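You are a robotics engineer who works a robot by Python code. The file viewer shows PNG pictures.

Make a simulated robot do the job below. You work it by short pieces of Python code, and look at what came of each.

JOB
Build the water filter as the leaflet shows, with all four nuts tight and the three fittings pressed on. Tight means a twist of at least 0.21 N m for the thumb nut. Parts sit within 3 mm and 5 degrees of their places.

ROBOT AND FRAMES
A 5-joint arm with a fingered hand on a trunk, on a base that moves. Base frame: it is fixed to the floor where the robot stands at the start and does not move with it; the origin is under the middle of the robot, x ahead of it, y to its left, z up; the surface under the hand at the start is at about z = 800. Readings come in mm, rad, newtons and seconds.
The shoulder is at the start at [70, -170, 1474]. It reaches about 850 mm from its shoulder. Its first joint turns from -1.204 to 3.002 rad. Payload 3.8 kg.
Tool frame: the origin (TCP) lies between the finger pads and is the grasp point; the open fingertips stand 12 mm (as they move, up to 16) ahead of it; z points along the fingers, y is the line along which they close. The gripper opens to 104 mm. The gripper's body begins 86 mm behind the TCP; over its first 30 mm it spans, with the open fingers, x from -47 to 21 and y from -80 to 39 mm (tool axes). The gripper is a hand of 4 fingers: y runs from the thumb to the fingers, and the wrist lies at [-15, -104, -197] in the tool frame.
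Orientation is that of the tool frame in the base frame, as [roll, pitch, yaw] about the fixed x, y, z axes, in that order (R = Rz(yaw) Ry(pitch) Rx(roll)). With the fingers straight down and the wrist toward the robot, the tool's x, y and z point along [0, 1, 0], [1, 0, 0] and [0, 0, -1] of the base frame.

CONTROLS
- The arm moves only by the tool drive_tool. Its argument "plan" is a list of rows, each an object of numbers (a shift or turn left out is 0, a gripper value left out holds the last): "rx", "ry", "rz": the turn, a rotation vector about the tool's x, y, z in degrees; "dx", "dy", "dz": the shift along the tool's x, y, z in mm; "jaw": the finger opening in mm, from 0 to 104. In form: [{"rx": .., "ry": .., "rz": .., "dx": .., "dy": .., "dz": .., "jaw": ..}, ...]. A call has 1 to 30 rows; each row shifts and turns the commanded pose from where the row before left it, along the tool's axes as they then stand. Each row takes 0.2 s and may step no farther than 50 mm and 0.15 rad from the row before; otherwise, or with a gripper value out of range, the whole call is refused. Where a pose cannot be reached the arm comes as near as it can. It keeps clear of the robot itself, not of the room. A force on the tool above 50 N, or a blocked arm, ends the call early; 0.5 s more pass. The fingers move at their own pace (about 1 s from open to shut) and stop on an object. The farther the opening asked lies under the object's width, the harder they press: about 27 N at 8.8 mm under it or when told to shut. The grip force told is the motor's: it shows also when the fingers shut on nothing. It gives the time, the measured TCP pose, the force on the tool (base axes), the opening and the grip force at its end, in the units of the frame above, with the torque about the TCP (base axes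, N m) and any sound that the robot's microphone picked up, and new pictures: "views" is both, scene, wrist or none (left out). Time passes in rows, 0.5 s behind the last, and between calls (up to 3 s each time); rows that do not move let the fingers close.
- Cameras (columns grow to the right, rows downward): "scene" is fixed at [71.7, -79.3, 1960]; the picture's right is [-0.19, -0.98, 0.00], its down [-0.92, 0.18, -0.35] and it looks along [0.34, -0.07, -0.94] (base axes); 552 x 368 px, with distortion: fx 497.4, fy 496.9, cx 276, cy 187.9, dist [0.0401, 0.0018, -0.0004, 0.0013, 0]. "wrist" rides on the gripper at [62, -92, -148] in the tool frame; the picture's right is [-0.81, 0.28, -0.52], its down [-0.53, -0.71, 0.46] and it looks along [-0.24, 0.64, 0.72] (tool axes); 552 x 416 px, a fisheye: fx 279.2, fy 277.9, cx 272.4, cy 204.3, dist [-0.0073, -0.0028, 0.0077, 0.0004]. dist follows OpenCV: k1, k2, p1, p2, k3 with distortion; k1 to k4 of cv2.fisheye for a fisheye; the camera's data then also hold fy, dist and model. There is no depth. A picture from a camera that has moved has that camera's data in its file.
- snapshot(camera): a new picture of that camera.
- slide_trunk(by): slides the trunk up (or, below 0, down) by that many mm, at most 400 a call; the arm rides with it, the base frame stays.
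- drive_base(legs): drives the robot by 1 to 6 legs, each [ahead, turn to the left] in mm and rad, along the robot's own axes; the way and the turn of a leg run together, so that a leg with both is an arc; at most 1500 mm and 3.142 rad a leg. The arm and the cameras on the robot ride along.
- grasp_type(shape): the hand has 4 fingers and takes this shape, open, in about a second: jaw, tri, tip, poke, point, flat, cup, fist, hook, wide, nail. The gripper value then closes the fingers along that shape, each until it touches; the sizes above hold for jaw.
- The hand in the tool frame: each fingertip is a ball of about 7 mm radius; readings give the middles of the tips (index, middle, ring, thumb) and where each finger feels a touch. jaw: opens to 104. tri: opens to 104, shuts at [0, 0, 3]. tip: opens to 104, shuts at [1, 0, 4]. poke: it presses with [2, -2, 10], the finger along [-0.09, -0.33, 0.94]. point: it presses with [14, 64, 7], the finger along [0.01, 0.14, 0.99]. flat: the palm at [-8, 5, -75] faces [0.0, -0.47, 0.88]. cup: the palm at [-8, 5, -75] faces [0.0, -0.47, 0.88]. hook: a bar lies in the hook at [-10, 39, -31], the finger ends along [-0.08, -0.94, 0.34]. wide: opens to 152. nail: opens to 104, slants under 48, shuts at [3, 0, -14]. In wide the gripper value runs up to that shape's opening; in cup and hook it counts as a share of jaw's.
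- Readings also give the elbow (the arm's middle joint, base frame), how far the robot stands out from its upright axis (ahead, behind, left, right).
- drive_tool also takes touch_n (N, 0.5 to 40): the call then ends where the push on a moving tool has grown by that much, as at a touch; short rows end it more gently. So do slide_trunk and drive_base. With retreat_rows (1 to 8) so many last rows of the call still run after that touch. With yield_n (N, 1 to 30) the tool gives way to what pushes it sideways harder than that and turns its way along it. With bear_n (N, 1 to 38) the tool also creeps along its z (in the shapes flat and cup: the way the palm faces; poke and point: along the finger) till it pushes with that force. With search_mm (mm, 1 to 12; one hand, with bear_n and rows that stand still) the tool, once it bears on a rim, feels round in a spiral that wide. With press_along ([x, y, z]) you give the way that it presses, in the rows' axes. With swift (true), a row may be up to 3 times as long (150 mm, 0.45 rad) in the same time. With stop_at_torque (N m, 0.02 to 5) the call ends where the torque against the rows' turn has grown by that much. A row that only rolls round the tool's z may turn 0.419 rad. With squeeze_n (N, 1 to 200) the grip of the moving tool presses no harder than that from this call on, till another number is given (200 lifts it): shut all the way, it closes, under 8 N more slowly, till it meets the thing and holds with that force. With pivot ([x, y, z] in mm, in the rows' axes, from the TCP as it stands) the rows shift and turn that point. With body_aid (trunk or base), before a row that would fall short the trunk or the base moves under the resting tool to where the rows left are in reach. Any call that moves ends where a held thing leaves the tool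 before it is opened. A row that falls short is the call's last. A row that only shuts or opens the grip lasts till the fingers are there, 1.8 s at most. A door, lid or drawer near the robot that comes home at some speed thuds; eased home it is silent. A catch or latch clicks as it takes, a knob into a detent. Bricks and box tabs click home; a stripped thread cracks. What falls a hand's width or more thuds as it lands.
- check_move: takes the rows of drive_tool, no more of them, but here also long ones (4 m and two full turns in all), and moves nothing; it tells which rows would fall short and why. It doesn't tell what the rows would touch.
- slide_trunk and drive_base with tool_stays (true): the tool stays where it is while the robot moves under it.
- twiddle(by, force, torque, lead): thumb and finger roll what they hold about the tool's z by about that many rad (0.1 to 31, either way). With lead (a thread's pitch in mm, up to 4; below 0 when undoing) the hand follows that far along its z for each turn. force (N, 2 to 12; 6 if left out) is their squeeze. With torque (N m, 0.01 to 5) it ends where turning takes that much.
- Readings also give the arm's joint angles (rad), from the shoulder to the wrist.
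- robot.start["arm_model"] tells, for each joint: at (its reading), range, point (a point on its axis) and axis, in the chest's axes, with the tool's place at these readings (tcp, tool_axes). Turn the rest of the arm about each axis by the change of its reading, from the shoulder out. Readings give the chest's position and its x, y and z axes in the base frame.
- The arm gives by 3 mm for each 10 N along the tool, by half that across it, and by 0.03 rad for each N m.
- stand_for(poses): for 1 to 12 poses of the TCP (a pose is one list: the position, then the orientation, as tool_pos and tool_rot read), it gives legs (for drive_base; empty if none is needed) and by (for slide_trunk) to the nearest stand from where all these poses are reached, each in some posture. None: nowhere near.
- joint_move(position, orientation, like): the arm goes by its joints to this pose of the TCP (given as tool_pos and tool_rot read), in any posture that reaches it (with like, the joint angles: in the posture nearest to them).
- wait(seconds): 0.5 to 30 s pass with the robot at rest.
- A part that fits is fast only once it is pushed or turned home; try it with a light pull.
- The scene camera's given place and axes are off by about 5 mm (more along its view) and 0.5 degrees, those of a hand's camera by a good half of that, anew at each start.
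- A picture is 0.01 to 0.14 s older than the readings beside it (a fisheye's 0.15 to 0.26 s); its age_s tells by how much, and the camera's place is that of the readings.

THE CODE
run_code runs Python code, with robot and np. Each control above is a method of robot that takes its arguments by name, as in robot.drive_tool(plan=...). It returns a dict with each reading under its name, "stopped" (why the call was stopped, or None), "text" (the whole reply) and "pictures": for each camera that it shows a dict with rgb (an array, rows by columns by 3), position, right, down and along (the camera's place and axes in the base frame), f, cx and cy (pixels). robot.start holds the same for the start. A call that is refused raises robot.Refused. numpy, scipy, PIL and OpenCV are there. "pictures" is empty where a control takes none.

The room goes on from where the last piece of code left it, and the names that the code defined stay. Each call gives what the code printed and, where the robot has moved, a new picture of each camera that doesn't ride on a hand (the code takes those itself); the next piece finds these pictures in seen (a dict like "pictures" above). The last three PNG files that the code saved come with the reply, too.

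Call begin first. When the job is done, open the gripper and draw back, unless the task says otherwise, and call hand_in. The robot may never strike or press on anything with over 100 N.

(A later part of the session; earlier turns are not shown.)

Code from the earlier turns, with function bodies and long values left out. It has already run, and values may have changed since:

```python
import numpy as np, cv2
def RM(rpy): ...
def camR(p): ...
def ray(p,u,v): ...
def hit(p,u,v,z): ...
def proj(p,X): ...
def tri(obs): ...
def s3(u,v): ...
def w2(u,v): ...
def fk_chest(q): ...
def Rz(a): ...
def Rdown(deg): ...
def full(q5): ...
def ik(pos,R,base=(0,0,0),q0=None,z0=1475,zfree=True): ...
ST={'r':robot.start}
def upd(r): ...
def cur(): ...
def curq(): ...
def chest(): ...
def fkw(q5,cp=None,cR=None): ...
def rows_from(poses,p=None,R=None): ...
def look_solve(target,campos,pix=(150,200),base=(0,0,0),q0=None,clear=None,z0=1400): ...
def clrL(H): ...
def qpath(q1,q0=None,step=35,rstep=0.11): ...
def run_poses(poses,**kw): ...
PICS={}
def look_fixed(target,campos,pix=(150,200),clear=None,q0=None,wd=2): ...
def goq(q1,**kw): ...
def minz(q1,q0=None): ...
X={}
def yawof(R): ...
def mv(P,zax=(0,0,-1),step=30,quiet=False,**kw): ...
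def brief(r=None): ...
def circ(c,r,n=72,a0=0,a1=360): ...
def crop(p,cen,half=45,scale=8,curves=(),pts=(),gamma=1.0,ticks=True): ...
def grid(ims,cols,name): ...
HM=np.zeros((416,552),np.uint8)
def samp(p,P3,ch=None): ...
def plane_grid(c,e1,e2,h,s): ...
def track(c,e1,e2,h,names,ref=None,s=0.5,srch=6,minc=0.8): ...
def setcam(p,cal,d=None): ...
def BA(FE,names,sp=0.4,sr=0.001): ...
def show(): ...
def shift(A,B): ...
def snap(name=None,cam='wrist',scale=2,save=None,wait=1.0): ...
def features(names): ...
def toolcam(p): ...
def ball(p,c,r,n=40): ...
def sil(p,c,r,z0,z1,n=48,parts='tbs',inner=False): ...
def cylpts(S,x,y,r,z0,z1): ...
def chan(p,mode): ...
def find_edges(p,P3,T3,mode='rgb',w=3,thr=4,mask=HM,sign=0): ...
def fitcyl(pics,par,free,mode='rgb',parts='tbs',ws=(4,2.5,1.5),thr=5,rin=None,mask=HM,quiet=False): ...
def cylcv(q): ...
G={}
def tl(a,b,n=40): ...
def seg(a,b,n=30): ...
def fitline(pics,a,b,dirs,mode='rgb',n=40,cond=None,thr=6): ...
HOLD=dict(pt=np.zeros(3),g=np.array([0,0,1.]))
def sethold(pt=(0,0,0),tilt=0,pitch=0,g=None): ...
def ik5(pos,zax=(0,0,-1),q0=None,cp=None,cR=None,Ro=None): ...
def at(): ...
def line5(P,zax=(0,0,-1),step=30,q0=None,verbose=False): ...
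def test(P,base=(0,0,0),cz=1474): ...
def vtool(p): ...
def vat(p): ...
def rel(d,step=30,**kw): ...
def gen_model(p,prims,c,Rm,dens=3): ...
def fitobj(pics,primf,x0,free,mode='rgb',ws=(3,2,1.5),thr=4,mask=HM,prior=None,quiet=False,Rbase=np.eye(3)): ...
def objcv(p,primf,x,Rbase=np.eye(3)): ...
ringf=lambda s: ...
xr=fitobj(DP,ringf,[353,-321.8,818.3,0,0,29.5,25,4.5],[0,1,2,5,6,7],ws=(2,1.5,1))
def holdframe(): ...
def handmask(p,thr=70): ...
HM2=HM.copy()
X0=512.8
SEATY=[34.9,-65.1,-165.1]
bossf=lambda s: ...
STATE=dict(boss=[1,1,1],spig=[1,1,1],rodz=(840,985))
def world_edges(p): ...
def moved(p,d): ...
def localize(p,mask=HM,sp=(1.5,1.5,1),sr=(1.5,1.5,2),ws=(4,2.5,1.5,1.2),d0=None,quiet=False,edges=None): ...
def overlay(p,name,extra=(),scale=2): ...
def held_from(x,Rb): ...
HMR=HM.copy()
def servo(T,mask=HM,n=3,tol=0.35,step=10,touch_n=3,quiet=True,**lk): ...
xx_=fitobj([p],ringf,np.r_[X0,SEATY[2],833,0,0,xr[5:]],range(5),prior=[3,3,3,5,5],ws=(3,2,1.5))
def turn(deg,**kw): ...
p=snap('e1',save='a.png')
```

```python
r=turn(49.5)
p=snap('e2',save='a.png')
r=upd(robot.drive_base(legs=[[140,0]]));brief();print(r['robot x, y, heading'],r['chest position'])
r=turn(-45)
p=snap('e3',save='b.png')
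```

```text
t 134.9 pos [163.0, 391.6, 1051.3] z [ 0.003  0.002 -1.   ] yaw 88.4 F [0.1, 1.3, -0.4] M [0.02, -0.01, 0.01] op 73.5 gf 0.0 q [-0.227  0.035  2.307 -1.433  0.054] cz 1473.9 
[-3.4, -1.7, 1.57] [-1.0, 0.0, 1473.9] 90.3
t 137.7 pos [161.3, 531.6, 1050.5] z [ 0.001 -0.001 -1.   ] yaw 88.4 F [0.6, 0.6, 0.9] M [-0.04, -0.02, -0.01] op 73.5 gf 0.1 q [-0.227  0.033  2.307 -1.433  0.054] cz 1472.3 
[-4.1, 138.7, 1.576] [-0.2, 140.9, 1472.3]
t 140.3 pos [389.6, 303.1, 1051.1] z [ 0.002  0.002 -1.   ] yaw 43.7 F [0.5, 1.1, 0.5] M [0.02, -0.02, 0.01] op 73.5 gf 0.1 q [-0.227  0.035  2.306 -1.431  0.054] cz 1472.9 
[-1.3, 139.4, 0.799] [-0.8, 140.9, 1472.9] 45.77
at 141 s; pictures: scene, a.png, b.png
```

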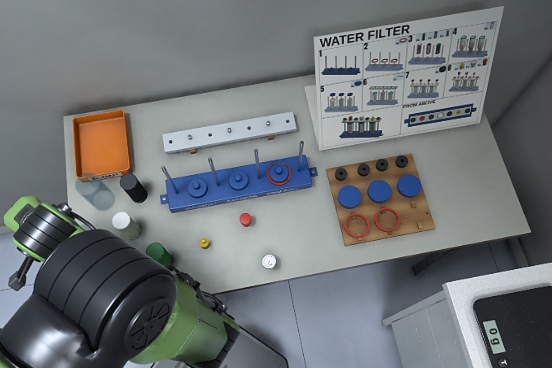

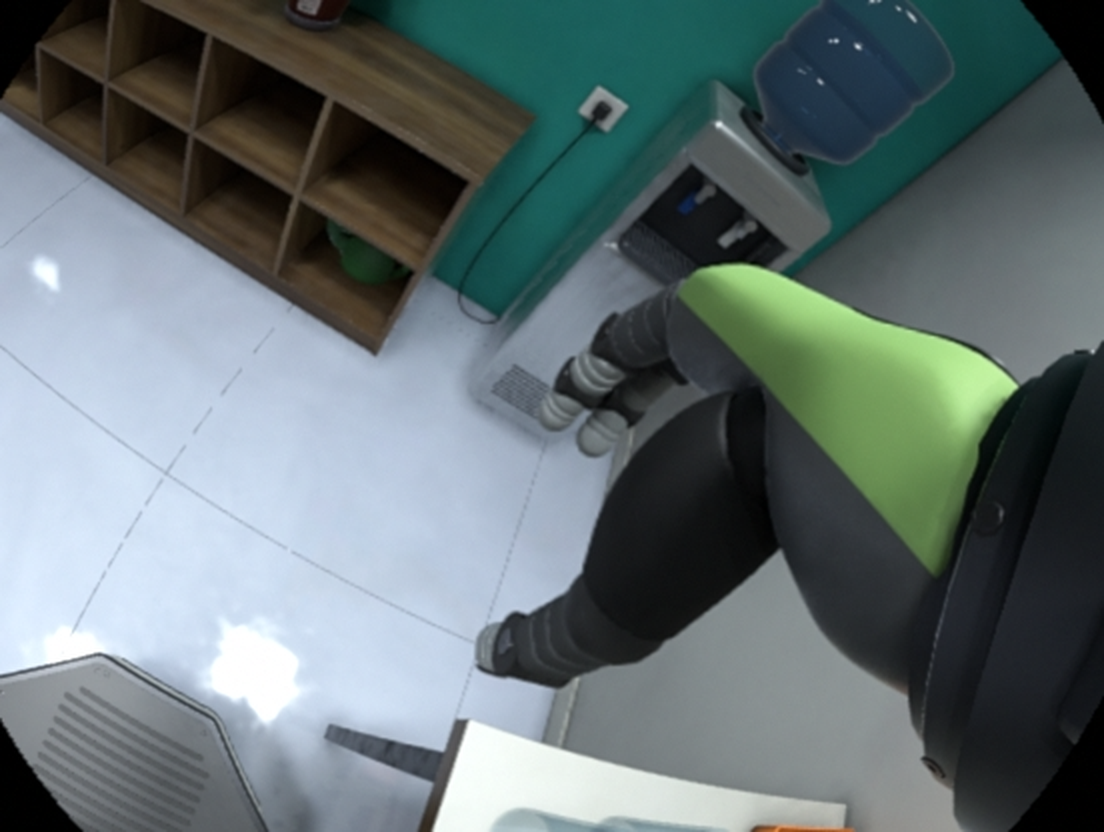

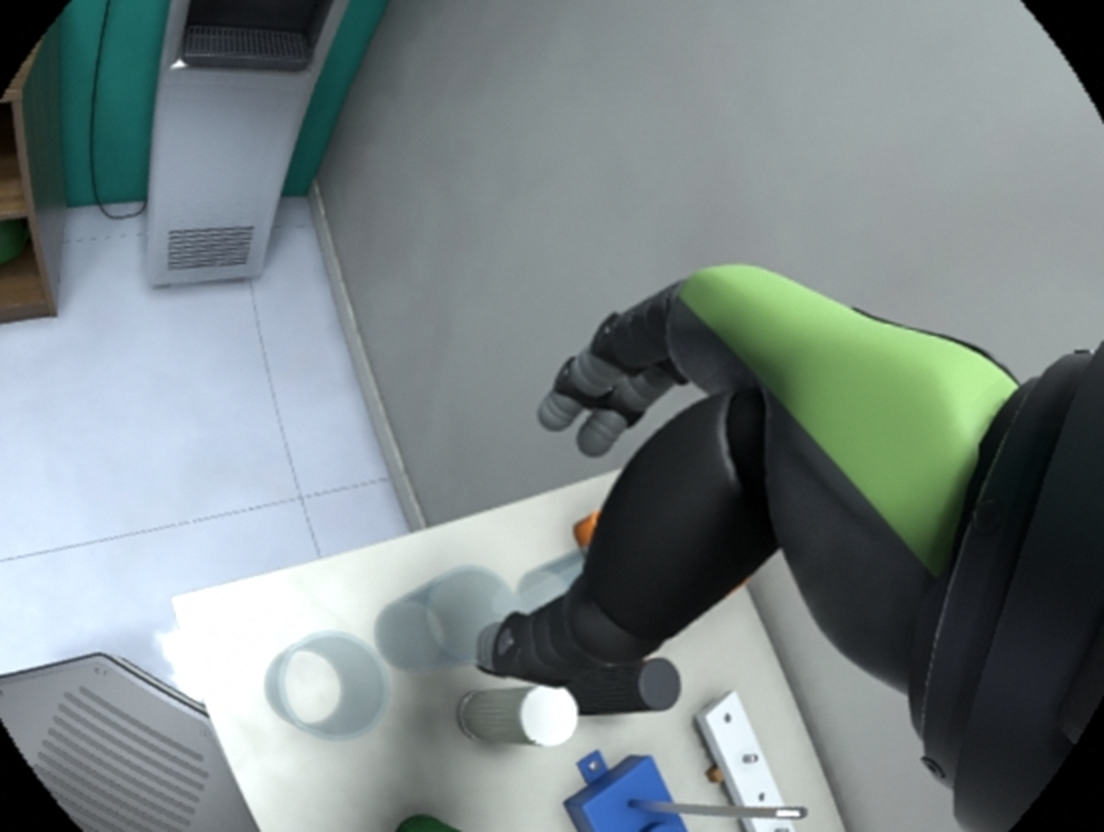

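```python
print('leg',hit(PICS['e2'],*w2(328,733),0))
def heading(): a=ST['r']['chest axes'][0];return np.degrees(np.arctan2(a[1],a[0]))
for i,h in enumerate((30,15,0)):
    r=turn(h-heading());p=snap('e%d'%(4+i));p=localize(p,sp=(3,3,1),sr=(1.5,1.5,5),ws=(6,4,2.5,1.5,1.2));PICS['e%d'%(4+i)]=p
overlay(PICS['e4'],'a.png');overlay(PICS['e5'],'b.png');overlay(PICS['e6'],'c.png')
```

```text
leg [322.05  312.377   0.   ]
t 142.8 pos [418.4, 190.2, 1051.6] z [ 0.004 -0.    -1.   ] yaw 28.0 F [0.8, 0.5, 0.5] M [0.01, 0.02, 0.03] op 73.5 gf 0.2 q [-0.229  0.035  2.306 -1.431  0.054] cz 1472.9 
[-1.8, 136.6, 0.517] [-0.7, 140.9, 1472.9] 29.91
loc d [ 0.367 -0.416 -0.461  0.174 -0.02   0.538] n 370 inl 327 med 0.1 | held at [ 418.146  190.745 1050.192] tilt [ 0.012 -0.026]
t 145.3 pos [417.9, 81.3, 1050.7] z [ 0.001  0.    -1.   ] yaw 13.0 F [-0.9, -0.1, 0.4] M [0.0, -0.02, 0.0] op 73.5 gf 0.1 q [-0.229  0.033  2.306 -1.429  0.054] cz 1472.9 
[-3.7, 137.4, 0.262] [-0.7, 140.8, 1472.9] 15.06
loc d [-0.913  0.667 -0.446 -0.609  0.742  0.304] n 450 inl 397 med 0.14 | held at [ 417.205   81.761 1049.582] tilt [ 0.097 -0.039]
t 147.8 pos [386.8, -25.9, 1050.5] z [ 0.003 -0.001 -1.   ] yaw -2.1 F [-0.8, -0.1, 0.0] M [0.0, 0.01, 0.04] op 73.5 gf 0.1 q [-0.23   0.033  2.307 -1.429  0.054] cz 1472.9 
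[-1.9, 139.5, 0.001] [-0.7, 140.7, 1472.9] -0.1
loc d [-1.246 -0.079 -0.585 -0.085  0.66  -1.848] n 458 inl 411 med 0.1 | held at [ 386.911  -26.025 1049.746] tilt [ 0.134 -0.08 ]
at 149 s; pictures: scene, a.png, b.png, c.png
```

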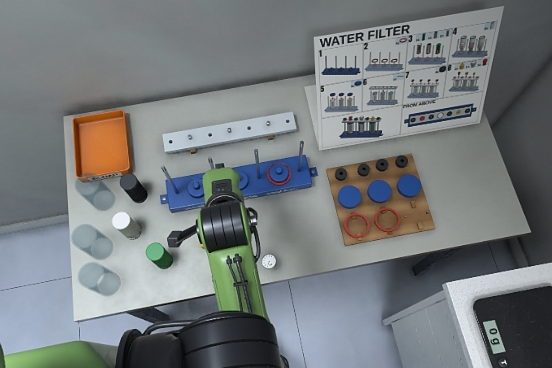

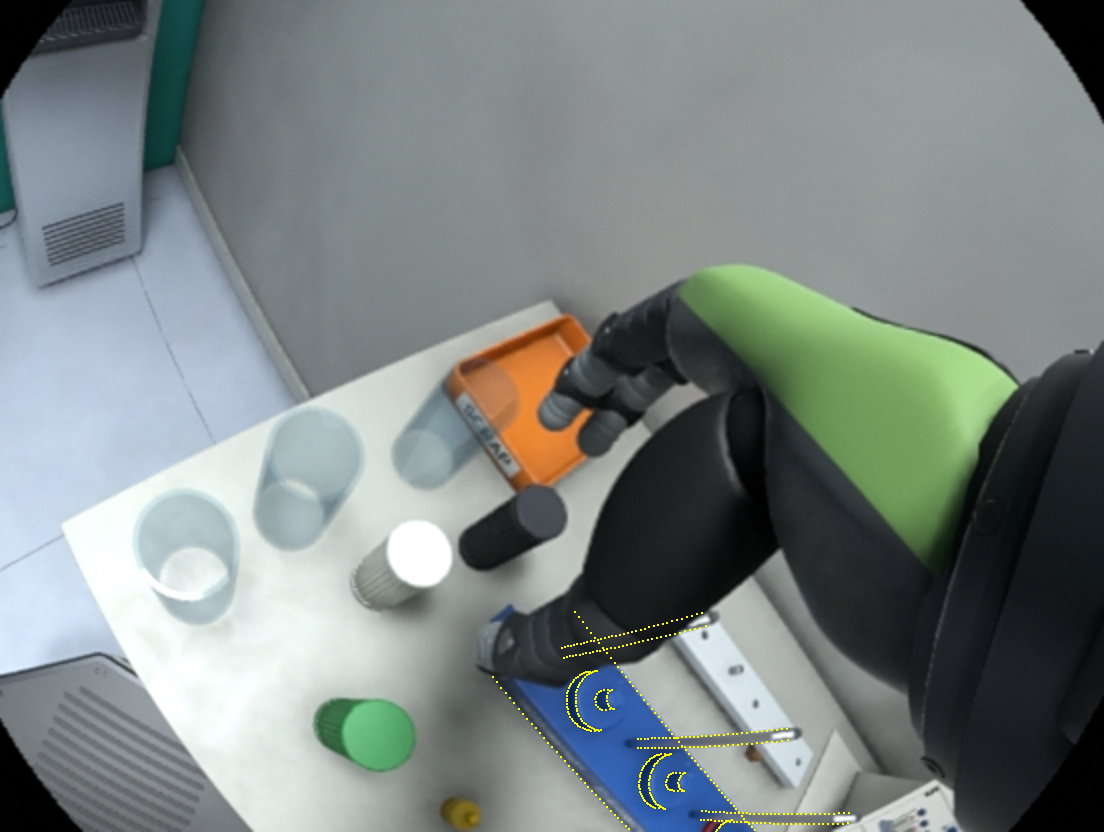

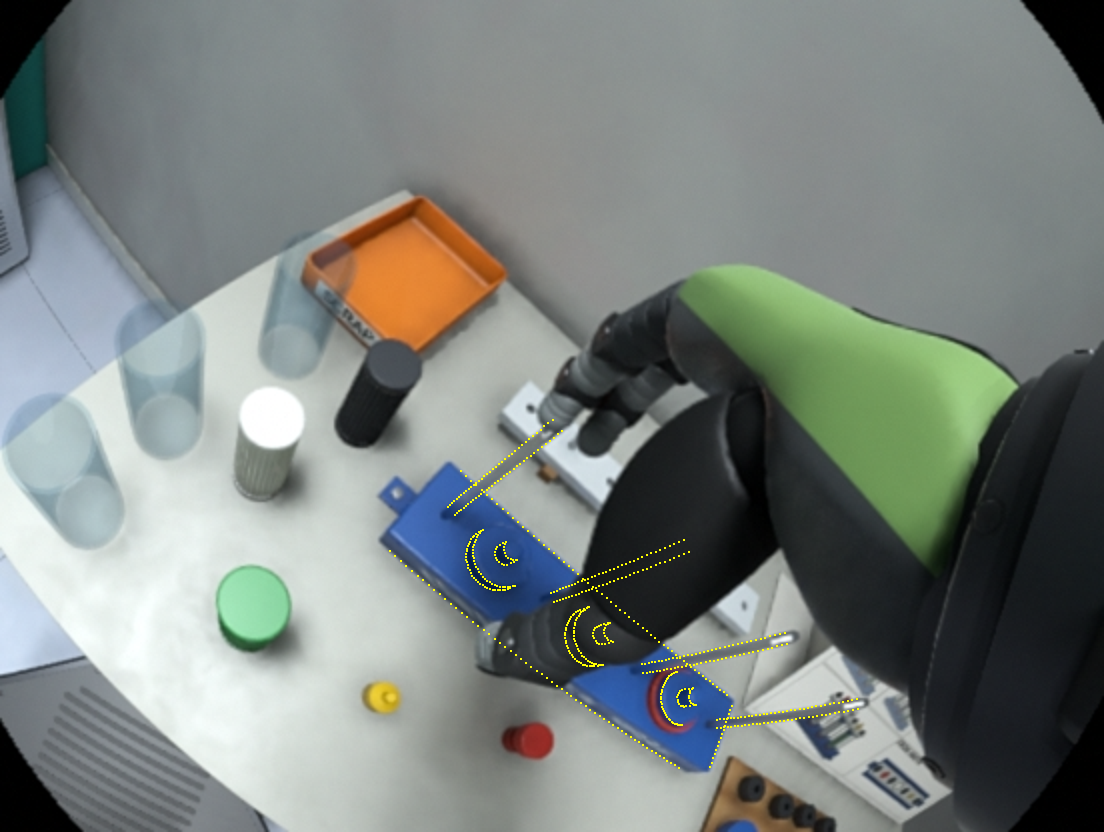

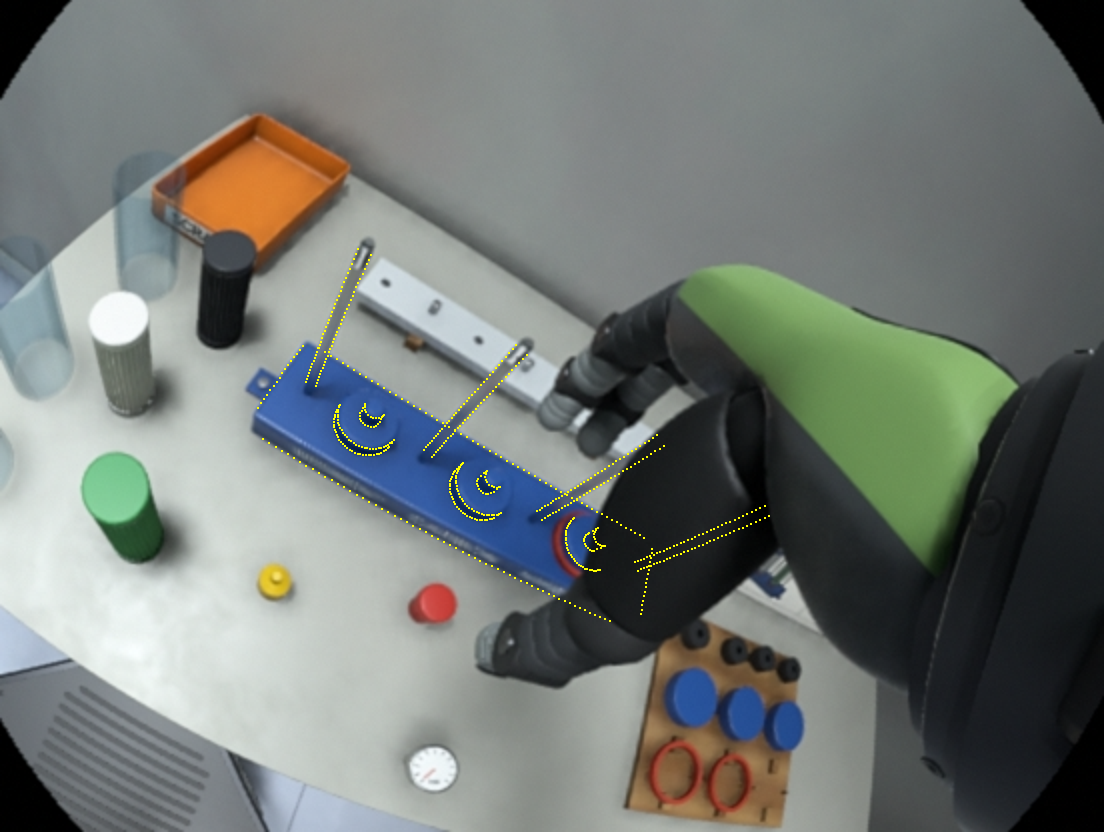

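```python
def pick_ring(c):
    sethold((0,-2,3.4),6)
    upd(robot.drive_tool(plan=[dict(jaw=74)]))
    mv((c[0],c[1],880),quiet=True);mv((c[0],c[1],830),step=15,touch_n=4)
    p=snap();x=fitobj([p],ringf,np.r_[c[0],c[1],818.5,0,0,xr[5:]],[0,1]);v=vat(p);print('hand at',v)
    r=rel([x[0]-v[0],x[1]-v[1],826-v[2]],step=5,touch_n=3,quiet=True)
    r=rel([0,0,-12],step=1.5,touch_n=2.5);print(at())
    assert r['stopped'] and at()[2]<820.5
    rel([0,0,0.8],quiet=True)
    upd(robot.drive_tool(plan=[dict(jaw=0)],squeeze_n=6));upd(robot.wait(seconds=.7));brief()
    rel([0,0,24],step=6,quiet=True);rel([0,0,36],step=15)
def meas_ring():
    p=snap();tc=toolcam(p);sethold((0,-3,4),6);Rb=holdframe()
    xh=fitobj([tc],ringf,np.r_[0,-3,4,0,0,xr[5:]],range(5),mask=HM2,Rbase=Rb,ws=(4,3,2,1.5,1),prior=[5,5,2,5,5])
    held_from(xh,Rb);return crop(tc,(260,260),55,6,objcv(tc,ringf,xh,Rb))
mv((380,-200,950),quiet=True)
pick_ring((352.9,-395.5))
mv((390,-200,890));meas_ring().save('a.png')
```

```text
t 155.5 pos [354.6, -395.6, 833.9] z [-0.082 -0.067 -0.994] yaw -49.6 F [0.8, -1.0, 0.1] M [0.0, 0.0, -0.03] op 75.3 gf 0.1 q [-0.089  0.59   1.052 -0.648  0.977] cz 1472.6 
[ 354.232 -395.478  818.5      0.       0.      29.498   24.918    5.728] n 150 med 0.14
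hand at [ 354.131 -395.064  830.742]
t 159.3 pos [355.0, -397.5, 818.4] z [-0.069 -0.072 -0.995] yaw -46.9 F [0.6, 0.5, 1.2] M [-0.05, -0.01, 0.0] op 75.3 gf 0.2 q [-0.063  0.574  0.963 -0.548  0.923] cz 1472.6 STOP: stopped in row 8: the force on the tool changed by as much as was asked; the commanded pose now lies on the row's line, as far along as the tool got
   | stopped in row 8: the force on the tool changed by as much as was asked; the commanded pose now lies on the row's line, as far along as the tool got
[ 353.398 -396.286  815.006]
t 162.4 pos [353.8, -395.9, 821.3] z [-0.079 -0.072 -0.994] yaw -47.3 F [-0.8, 0.5, 2.0] M [-0.01, -0.06, 0.01] op 52.0 gf 6.1 q [-0.063  0.574  0.972 -0.565  0.929] cz 1472.6 
   | mean force: [-0.45, 0.1, 2.09]
   | touch: [[10.4, 30.2, 6.6], [-7.9, 25.6, 3.9], -, [2.2, -30.6, 2.5]]
t 164.6 pos [353.2, -397.3, 881.2] z [-0.091 -0.049 -0.995] yaw -62.5 F [-0.2, 0.1, 0.9] M [0.0, 0.0, -0.02] op 51.5 gf 6.3 q [-0.138  0.648  1.285 -0.965  1.21 ] cz 1472.6 
   | touch: [[6.9, 27.0, 3.4], [-7.9, 26.5, 3.8], -, [2.1, -30.9, 3.2]]
t 167.5 pos [392.7, -200.2, 893.8] z [-0.035 -0.098 -0.995] yaw -18.3 F [0.4, -0.2, -0.9] M [0.0, 0.02, 0.01] op 51.5 gf 5.3 q [-0.248  0.396  1.67  -0.864  0.494] cz 1472.6 
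   | touch: [[8.0, 27.5, 3.8], [-7.9, 26.0, 3.5], -, [2.7, -31.1, 2.6]]
[ 1.103 -0.433  3.68  -1.796 -0.504 29.498 24.918  5.728] n 141 med 0.16
{'pt': array([ 1.103, -0.433,  3.68 ]), 'g': array([0.073, 0.009, 0.997])}
at 168 s; pictures: scene, a.png
```

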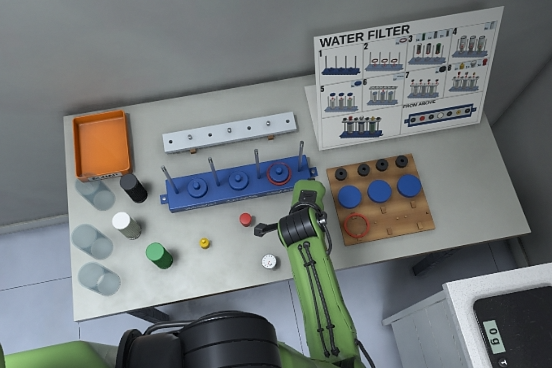

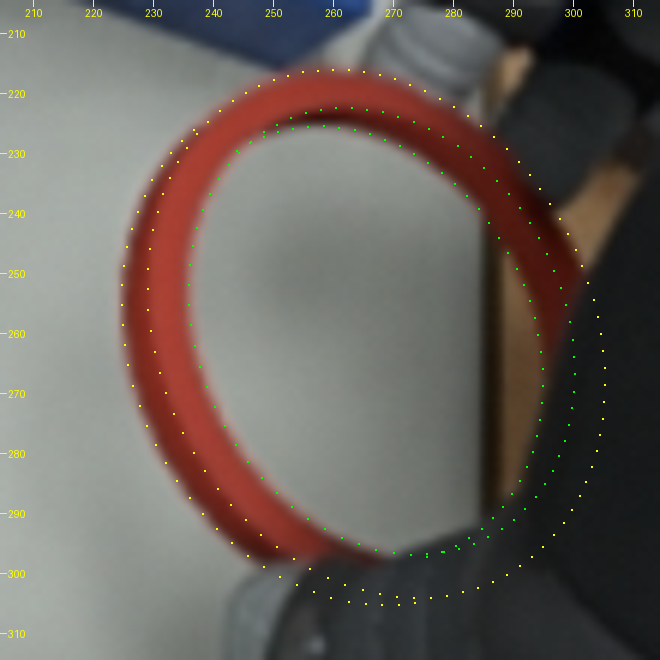

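```python
def place_ring(i):
    y=SEATY[i]
    mv((425,y,888),quiet=True)
    r=mv((X0,y,885),step=15,touch_n=3)
    assert not r['stopped']
    p=localize(snap(),HMR);r=rel(np.array([X0,y,851])-vat(p),step=10,touch_n=3,quiet=True);assert not r['stopped']
    p=servo((X0,y,850),HMR,n=2,tol=.5)
    r=rel([0,0,-15],step=1.5,touch_n=2.5)
    p=localize(snap(),HMR)
    im=crop(p,(255,260),60,6,[circ((X0,y,844),23)])
    if vat(p)[2]<840.5:
        rel([0,0,0.7],quiet=True)
        upd(robot.drive_tool(plan=[dict(jaw=72)]))
        rel([0,0,45],step=10,touch_n=4)
        STATE['boss'][i]=2
        p=localize(snap())
        xx_=fitobj([p],ringf,np.r_[X0,y,833,0,0,xr[5:]],range(5),prior=[3,3,3,5,5],ws=(3,2,1.5))
        grid([im,crop(p,xx_[:3],60,6,objcv(p,ringf,xx_))],2,'a.png')
    else: im.save('a.png');print('NOT DOWN')
sethold(HOLD['pt'],g=(0.095,0.009,1))
place_ring(1)
```

```text
t 173.8 pos [514.7, -66.7, 886.7] z [-0.009 -0.096 -0.995] yaw 0.7 F [-0.1, -0.1, -0.4] M [0.01, 0.0, 0.01] op 51.2 gf 6.0 q [ 0.098  0.079  1.391 -0.852 -0.028] cz 1473.3 
   | touch: [[7.9, 27.0, 3.6], [-7.8, 26.1, 4.4], -, [1.7, -31.4, 2.9]]
loc d [ 0.257  0.614  0.71   0.134 -0.48  -1.513] n 448 inl 368 med 0.2 | held at [512.944 -66.422 883.674] tilt [-0.05  -0.097]
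loc d [-0.645  0.719  0.999 -0.505 -0.365 -0.415] n 376 inl 329 med 0.2 | held at [512.905 -64.925 851.274] tilt [-0.112  0.222]
loc d [-0.797  0.644 -0.208  0.867  1.359 -0.606] n 378 inl 322 med 0.19 | held at [512.999 -65.061 849.057] tilt [ 0.407 -0.048]
t 180.4 pos [513.2, -66.6, 848.1] z [-0.01  -0.094 -0.996] yaw 1.2 F [1.0, -0.7, -1.6] M [-0.01, 0.01, -0.05] op 51.4 gf 5.9 q [ 0.133  0.072  1.201 -0.695 -0.04 ] cz 1473.4 STOP: stopped in row 7: the force on the tool changed by as much as was asked; the commanded pose now lies on the row's line, as far along as the tool got
   | touch: [[8.1, 28.6, 4.4], [-8.6, 26.0, 2.6], -, [1.4, -29.6, 3.2]]
   | stopped in row 7: the force on the tool changed by as much as was asked; the commanded pose now lies on the row's line, as far along as the tool got
loc d [-0.069  1.044  0.452 -0.446  0.29   1.311] n 373 inl 320 med 0.2 | held at [512.848 -65.408 843.002] tilt [-0.172  0.016]
NOT DOWN
at 181 s; pictures: scene, a.png
```

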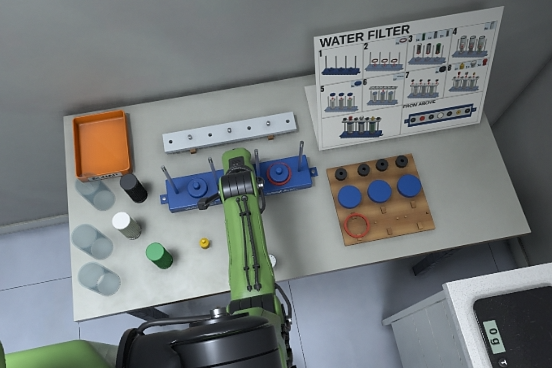

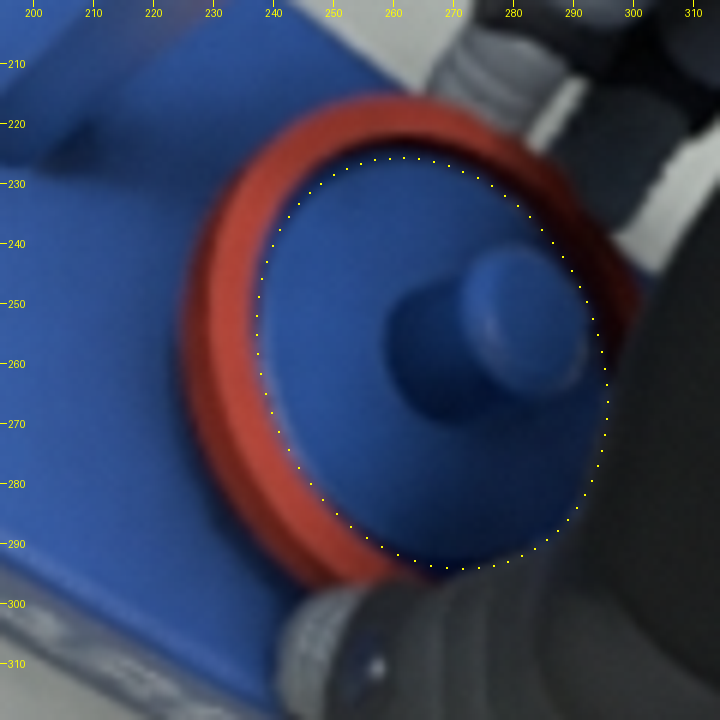

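```python
def finish_ring(i):
    y=SEATY[i]
    p=localize(snap(),HMR);print(ST['r']['text'].split('mean force')[1][:30])
    if vat(p)[2]<840.5:
        rel([0,0,0.7],quiet=True)
        upd(robot.drive_tool(plan=[dict(jaw=72)]))
        rel([0,0,45],step=10,touch_n=4)
        STATE['boss'][i]=2
        p=localize(snap())
        xx_=fitobj([p],ringf,np.r_[X0,y,833,0,0,xr[5:]],range(5),prior=[3,3,3,5,5],ws=(3,2,1.5))
        crop(p,xx_[:3],60,6,objcv(p,ringf,xx_)).save('a.png')
    else: print('NOT DOWN')
r=rel([0,0,-6.5],step=1.5,touch_n=4)
finish_ring(1)
```

```text
t 183.3 pos [513.6, -66.3, 843.3] z [-0.008 -0.094 -0.996] yaw 1.2 F [1.3, 0.6, 1.7] M [0.0, -0.02, -0.02] op 52.0 gf 5.9 q [ 0.136  0.072  1.18  -0.677 -0.04 ] cz 1473.3 STOP: stopped in row 5: the force on the tool changed by as much as was asked; the commanded pose now lies on the row's line, as far along as the tool got
   | touch: [[8.9, 29.4, 4.9], [-7.2, 26.3, 4.8], -, [1.5, -29.9, 3.0]]
   | stopped in row 5: the force on the tool changed by as much as was asked; the commanded pose now lies on the row's line, as far along as the tool got
loc d [-0.095  0.259 -1.57   1.459  0.916 -1.887] n 373 inl 319 med 0.19 | held at [513.22  -65.444 838.826] tilt [-0.063  0.028]
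: [1.01, -0.6, 1.32]
moment: [
t 188.4 pos [513.0, -66.6, 889.9] z [-0.008 -0.095 -0.995] yaw 0.6 F [0.6, 0.1, 1.0] M [0.01, 0.02, 0.0] op 72.5 gf 0.0 q [ 0.094  0.079  1.401 -0.859 -0.028] cz 1473.3 
loc d [-0.197  0.38  -0.734  0.805 -0.775 -0.865] n 455 inl 372 med 0.21 | held at [512.477 -65.289 884.953] tilt [-0.028 -0.004]
[513.203 -65.    834.088  -1.168  -0.803  29.498  24.918   5.728] n 211 med 0.2
at 189 s; pictures: scene, a.png
```

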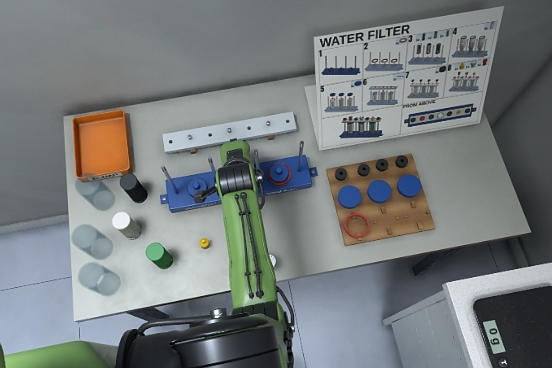

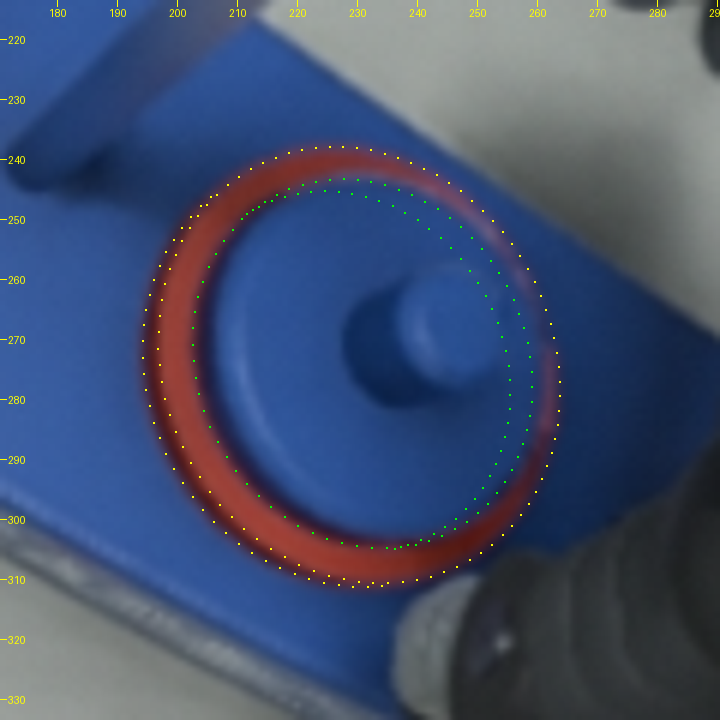

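```python
mv((420,SEATY[1],895),touch_n=4,quiet=True)
mv((390,-200,940),quiet=True)
upd(robot.slide_trunk(by=-45))
pick_ring((352.9,-321.5))
mv((390,-180,890));meas_ring().save('a.png')
test((X0,SEATY[0],840),(0,140.7,0),1430);test((425,SEATY[0],888),(0,140.7,0),1430)
```

```text
t 200.5 pos [355.2, -320.8, 834.4] z [-0.067 -0.079 -0.995] yaw -38.8 F [0.3, 0.3, 0.3] M [0.03, 0.0, -0.02] op 74.2 gf 0.0 q [-0.278  0.597  1.487 -0.82   0.925] cz 1430.1 
[ 352.157 -321.766  818.5      0.       0.      29.498   24.918    5.728] n 146 med 0.17
hand at [ 352.868 -321.834  830.403]
t 204.5 pos [354.0, -322.7, 820.3] z [-0.058 -0.086 -0.995] yaw -36.5 F [-0.2, -0.3, 0.9] M [-0.02, 0.02, 0.02] op 74.2 gf 0.0 q [-0.265  0.578  1.422 -0.742  0.878] cz 1430.1 STOP: stopped in row 8: the force on the tool changed by as much as was asked; the commanded pose now lies on the row's line, as far along as the tool got
   | stopped in row 8: the force on the tool changed by as much as was asked; the commanded pose now lies on the row's line, as far along as the tool got
[ 352.195 -321.803  816.909]
t 207.2 pos [354.7, -322.4, 820.9] z [-0.061 -0.083 -0.995] yaw -36.5 F [-0.2, -0.1, 1.6] M [-0.03, -0.03, 0.0] op 51.5 gf 6.2 q [-0.265  0.578  1.424 -0.745  0.878] cz 1430.1 
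   | mean force: [-0.11, -0.06, 0.19]
   | touch: [[8.4, 26.5, 4.4], [-7.1, 25.7, 3.7], -, [0.0, -31.0, 2.7]]
t 209.4 pos [353.6, -322.2, 881.9] z [-0.076 -0.068 -0.995] yaw -49.6 F [-0.6, 0.3, 0.6] M [-0.01, 0.02, -0.03] op 51.4 gf 6.0 q [-0.298  0.658  1.67  -1.089  1.119] cz 1430.1 
   | touch: [[9.1, 25.6, 3.7], [-7.0, 26.2, 4.5], -, [0.5, -30.8, 3.5]]
t 211.5 pos [394.4, -181.3, 892.4] z [-0.037 -0.102 -0.994] yaw -17.7 F [0.1, 0.4, 0.0] M [0.01, -0.02, 0.01] op 51.5 gf 5.9 q [-0.271  0.398  1.854 -1.025  0.487] cz 1430.1 
   | touch: [[9.3, 26.7, 3.6], [-7.2, 26.0, 4.2], -, [1.1, -31.2, 3.4]]
[-0.563 -1.799  2.669 -2.498 -0.193 29.498 24.918  5.728] n 129 med 0.13
{'pt': array([-0.563, -1.799,  2.669]), 'g': array([0.061, 0.003, 0.998])}
(512.8, 34.9, 840) (0, 140.7, 0) 1430 q [ 0.103 -0.094  1.372 -0.837 -0.257] err 0.0 0.0 yaw 12.3
(425, 34.9, 888) (0, 140.7, 0) 1430 q [-0.173 -0.13   1.833 -1.025 -0.315] err 0.0 0.0 yaw 13.2
at 212 s; pictures: scene, a.png
```

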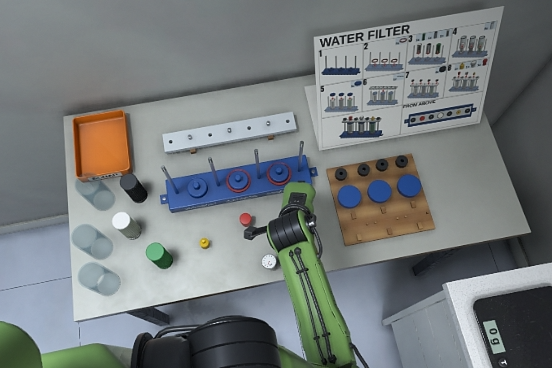

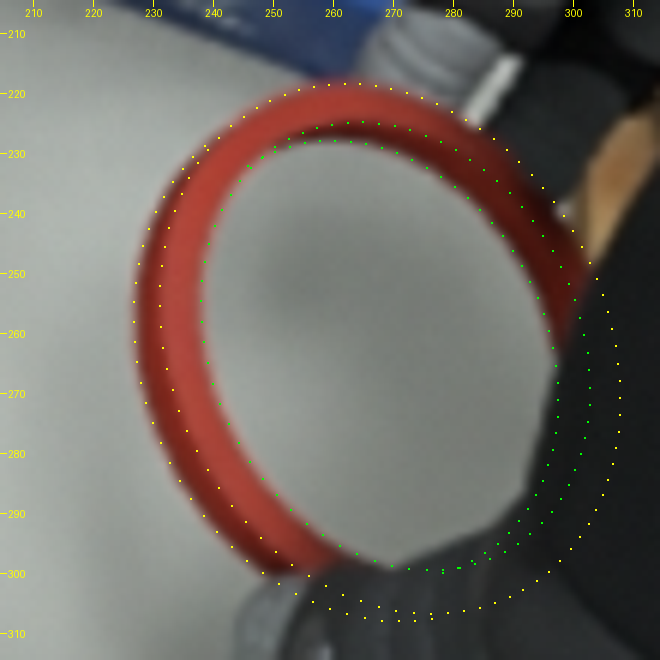

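```python
def place_ring(i):
    y=SEATY[i]
    mv((425,y,888),quiet=True)
    r=mv((X0,y,885),step=15,touch_n=3.5)
    assert not r['stopped']
    p=localize(snap(),HMR);r=rel(np.array([X0,y,851])-vat(p),step=10,touch_n=3.5,quiet=True);assert not r['stopped']
    p=servo((X0,y,850),HMR,n=2,tol=.5)
    r=rel([0,0,-14],step=1.5,touch_n=3.5)
    finish_ring(i)
upd(robot.slide_trunk(by=44))
sethold(HOLD['pt'],g=(0.09,0.003,1))
place_ring(0)
```

```text
t 219.4 pos [513.0, 36.1, 886.5] z [ 0.02  -0.087 -0.996] yaw 14.8 F [-0.2, 0.0, 0.5] M [0.02, 0.01, 0.01] op 51.2 gf 6.3 q [ 0.101 -0.101  1.381 -0.841 -0.314] cz 1472.7 
   | touch: [[7.9, 26.9, 3.5], [-7.4, 26.2, 4.1], -, [-0.2, -31.3, 2.9]]
loc d [ 1.217  1.763 -0.33  -1.069 -0.488 -2.103] n 418 inl 358 med 0.15 | held at [510.84   34.652 884.224] tilt [-0.063 -0.007]
loc d [ 0.152  0.302  0.125  0.184 -0.338 -2.955] n 348 inl 295 med 0.17 | held at [513.063  35.914 851.354] tilt [-0.042 -0.174]
loc d [-0.532  1.002 -0.356 -1.057  0.64  -1.316] n 345 inl 302 med 0.17 | held at [512.736  34.499 849.906] tilt [-0.002 -0.007]
t 226.9 pos [515.8, 34.9, 843.3] z [ 0.021 -0.087 -0.996] yaw 14.3 F [0.9, 0.8, 0.9] M [-0.03, 0.03, 0.0] op 52.0 gf 6.0 q [ 0.148 -0.091  1.159 -0.665 -0.298] cz 1472.8 STOP: stopped in row 10: the force on the tool changed by as much as was asked; the commanded pose now lies on the row's line, as far along as the tool got
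   | touch: [[9.1, 27.3, 5.2], [-7.5, 26.1, 3.3], -, [-0.1, -31.2, 2.4]]
   | stopped in row 10: the force on the tool changed by as much as was asked; the commanded pose now lies on the row's line, as far along as the tool got
loc d [ 1.273  0.432 -0.148  0.164 -0.415 -2.818] n 335 inl 287 med 0.19 | held at [513.315  34.565 839.454] tilt [-0.072 -0.08 ]
: [0.2, 0.32, 0.27]
moment: [0
t 232.0 pos [513.9, 34.5, 888.6] z [ 0.023 -0.085 -0.996] yaw 14.8 F [0.3, 0.0, -0.5] M [0.04, -0.04, -0.01] op 73.8 gf 0.2 q [ 0.103 -0.099  1.381 -0.84  -0.312] cz 1472.8 
loc d [-0.427  0.67   0.054 -1.283  0.209 -2.18 ] n 433 inl 375 med 0.18 | held at [512.706  33.961 885.077] tilt [ 0.122 -0.032]
[512.581  34.732 834.08   -0.242  -0.657  29.498  24.918   5.728] n 198 med 0.21
at 233 s; pictures: scene, a.png
```

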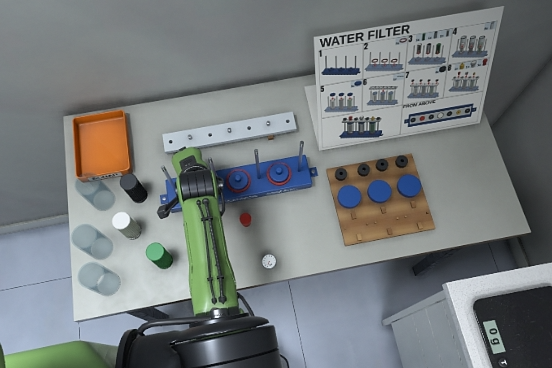

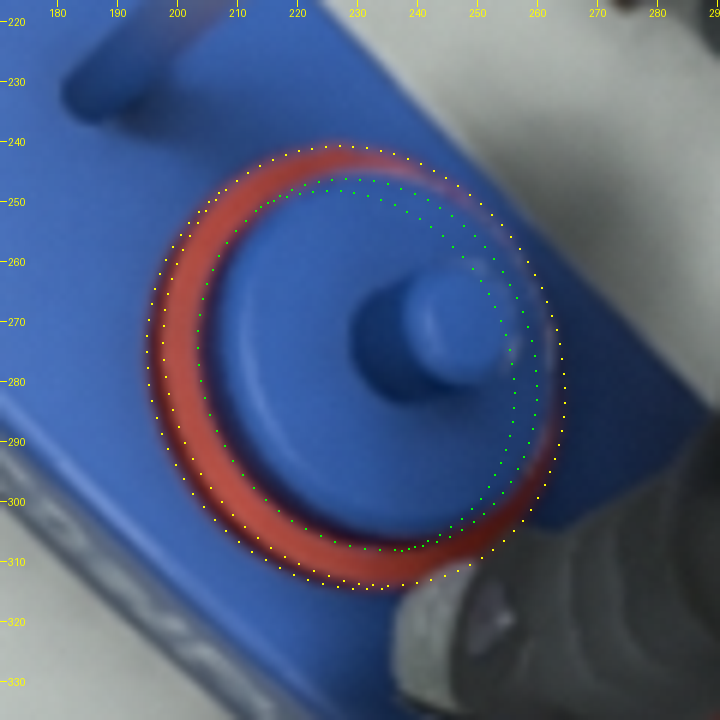

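```python
mv((425,20,895),touch_n=4,quiet=True)
sethold()
mv((410,10,930),quiet=True);p=localize(snap('f1'));PICS['f1']=p
mv((410,10,1000),quiet=True);p=localize(snap('f2'));PICS['f2']=p
PICS['e1']=localize(PICS['e1']);PICS['e3']=localize(PICS['e3'])
EP=[PICS[k] for k in('e1','e3','e4','e5','e6','f1','f2')]
for n,o in {'black':{'e1':(526,450),'e4':(542,513),'e5':(393,366),'e6':(229,251)},'white':{'e1':(401,454),'e4':(419,554),'e5':(271,417),'e6':(119,318)},'green':{'e1':(321,607),'e4':(379,735),'e5':(254,603),'e6':(117,486)},
 't1t':{'e1':(194,388),'e3':(333,685),'e4':(186,544),'e5':(48,440)},'t2t':{'e4':(314,455),'e5':(160,343),'e3':(470,615)},'t1b':{'e1':(194,465),'e4':(194,584),'e5':(89,512)},'t2b':{'e1':(298,424),'e4':(290,514),'e5':(167,427),'e6':(44,368)},'t3b':{'e1':(432,405),'e4':(423,458),'e5':(289,350),'e6':(149,278)}}.items():
    X[n],e=tri([(PICS[k],*w2(*v)) for k,v in o.items()]);print(n,X[n],e)
cylf=lambda s:[('cyl',s[0],0,s[1],'tbs')]
for n in('black','white','green'):
    G[n]=fitobj(EP,cylf,[X[n][0],X[n][1],800,0,0,19,X[n][2]-800],[0,1,2,5,6],ws=(4,3,2,1.5))
for n,k in(('t1','t1b'),('t2','t2b'),('t3','t3b')):
    G[n]=fitobj(EP,cylf,[X[k][0],X[k][1],800,0,0,28,X['t1t'][2]-800],[0,1,2,5,6],ws=(4,3,2,1.5),thr=2)
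for k,f in(('f1','a.png'),('e5','b.png')):
    p=PICS[k];crop(p,(140,208),(140,208),3,sum([objcv(p,cylf,G[n]) for n in('black','white','green','t1','t2','t3')],[])).save(f)
```

```text
loc d [-0.156  1.285 -0.122 -0.999  0.2   -0.498] n 239 inl 211 med 0.19 | held at [410.118  11.214 930.332] tilt [0.3  0.19]
loc d [-1.268  0.273  0.38  -0.074  0.367 -1.491] n 354 inl 323 med 0.12 | held at [409.144   9.656 998.755] tilt [-0.134  0.146]
loc d [-0.747  0.396 -0.031 -0.485  0.814 -0.049] n 255 inl 231 med 0.09 | held at [ 402.418  126.075 1051.562] tilt [0.038 0.051]
loc d [-1.248 -0.166 -0.215 -0.076  0.636 -0.341] n 91 inl 83 med 0.12 | held at [ 387.387  303.298 1050.45 ] tilt [0.066 0.046]
black [532.786 180.721 896.527] [[0.5, 0.2], [-0.5, 0.2], [0.1, -0.5], [-0.2, 0.1]]
white [445.22  205.619 894.824] [[0.4, 0.3], [-0.1, -0.4], [0.1, 0.3], [-0.4, -0.0]]
green [361.1   138.996 894.686] [[0.8, 0.1], [-0.1, -0.1], [-0.1, -0.1], [-0.5, 0.5]]
t1t [332.354 272.029 912.482] [[-0.2, 0.1], [0.9, -0.1], [-0.2, -0.6], [-0.2, 0.7]]
t2t [419.619 281.754 906.879] [[0.1, 0.6], [-0.2, -0.2], [0.1, -0.4]]
t1b [331.953 273.065 795.1  ] [[0.4, 0.7], [0.1, -0.1], [-0.7, -0.5]]
t2b [420.279 281.788 797.203] [[-0.2, 0.8], [0.0, -0.0], [0.2, -0.9], [-0.3, 0.1]]
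t3b [544.126 269.888 792.797] [[-0.1, 0.3], [-0.3, -0.2], [0.3, 0.4], [-0.1, -0.5]]
[535.078 181.631 800.009   0.      0.     19.297  96.465] n 690 med 0.12
[445.387 205.465 799.36    0.      0.     19.485  97.661] n 679 med 0.21
[360.739 139.445 799.58    0.      0.     19.636  97.245] n 655 med 0.21
[332.274 271.882 801.176   0.      0.     27.876 112.192] n 588 med 0.19
[419.516 281.728 800.599   0.      0.     27.902 112.315] n 818 med 0.18
[540.048 267.927 800.231   0.      0.     27.733 112.749] n 806 med 0.23
at 241 s; pictures: scene, a.png, b.png
```

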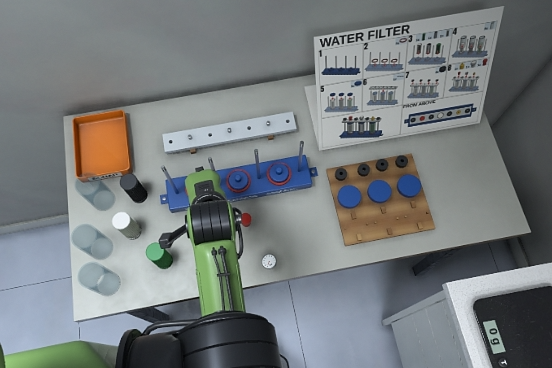

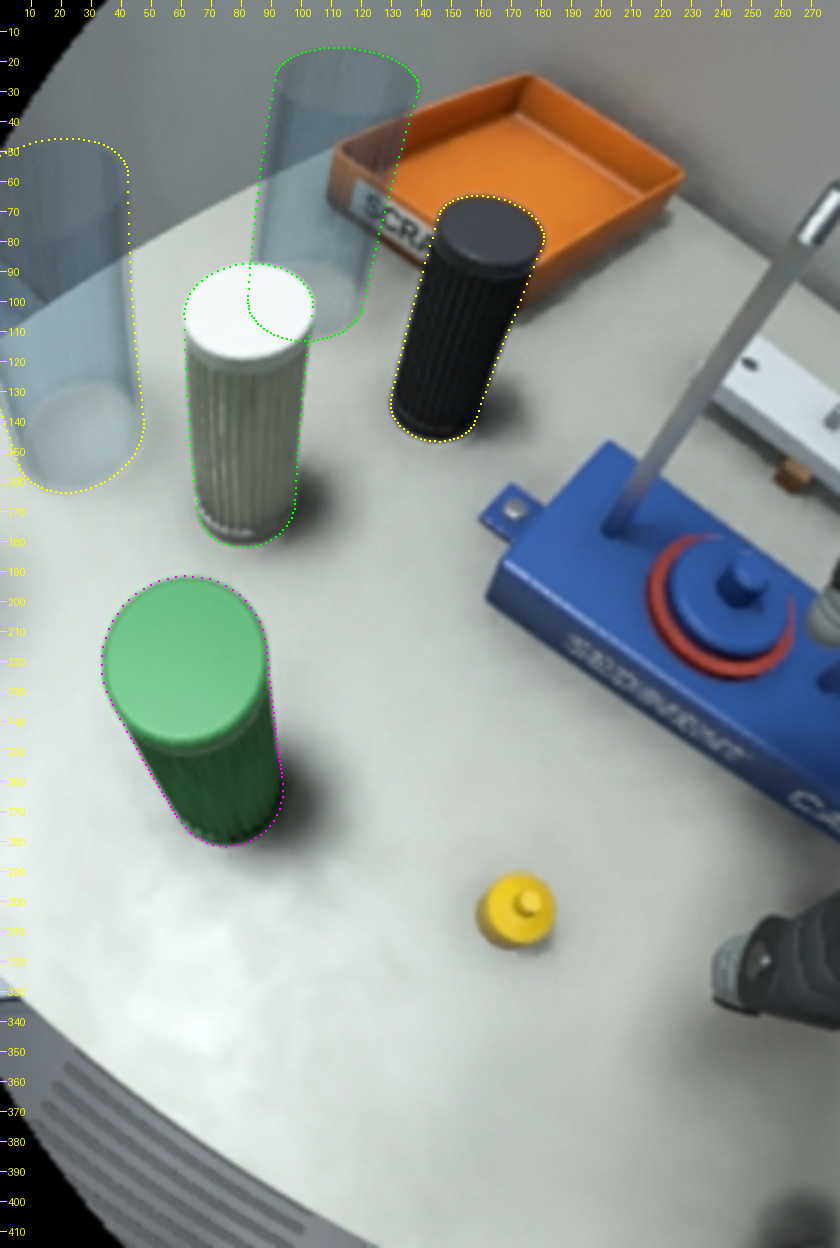

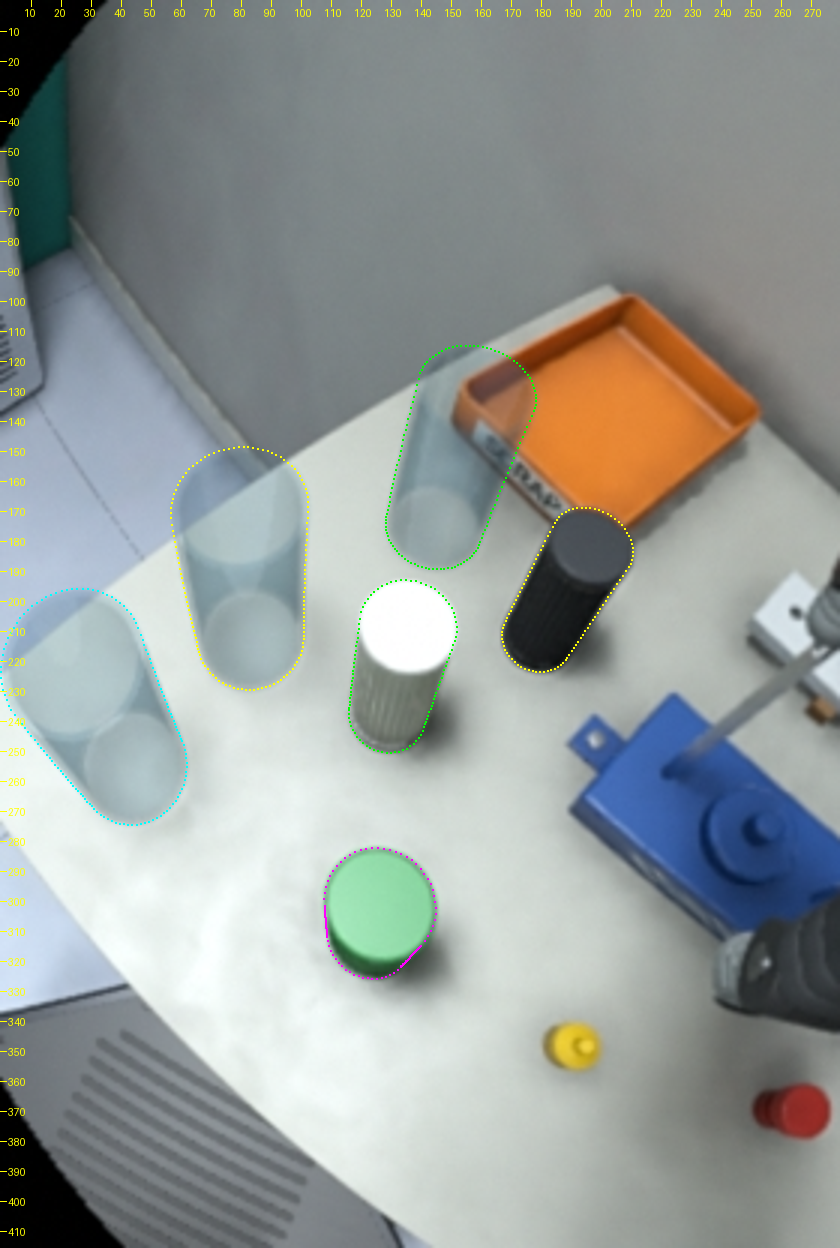

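```python
def home(z=1040,rx=390):
    cp,cR=chest();P=cp+cR@np.array([rx,-165,0]);P[2]=z;return P
def face(h):
    if abs(h-heading())>1.5:
        r=upd(robot.drive_base(legs=[[0,float(np.radians(h-heading()))]]))
        print('heading',heading().round(1),r['chest position'],r['stopped'])
sethold((0,-1,3.5),3)
mv(home(1020),quiet=True);face(25)
upd(robot.drive_tool(plan=[dict(jaw=62)]))
c=G['green']
mv((c[0],c[1],960),quiet=True);mv((c[0],c[1],915),step=15,touch_n=4)
p=snap('g1');x=fitobj([p],cylf,[c[0],c[1],800,0,0,19.5,97],[0,1]);print(vat(p))
crop(p,(240,260),90,5,objcv(p,cylf,x)).save('a.png')
```

```text
heading 25.1 [-1.3, 138.5, 1473.2] None
t 246.2 pos [368.8, 141.3, 968.3] z [ 0.028 -0.046 -0.999] yaw 29.6 F [0.0, 0.1, -0.6] M [-0.01, 0.01, -0.02] op 63.8 gf 0.0 q [-0.456 -0.01   2.164 -1.061 -0.106] cz 1473.3 
   | out of reach, approached as far as the arm can: row 1 (row 1: the arm would meet the robot's body; short by 10.0 mm and 0.0 rad)
[360.12  138.744 800.      0.      0.     19.5    97.   ] n 106 med 0.16
[367.192 139.138 963.663]
at 247 s; pictures: scene, a.png
```

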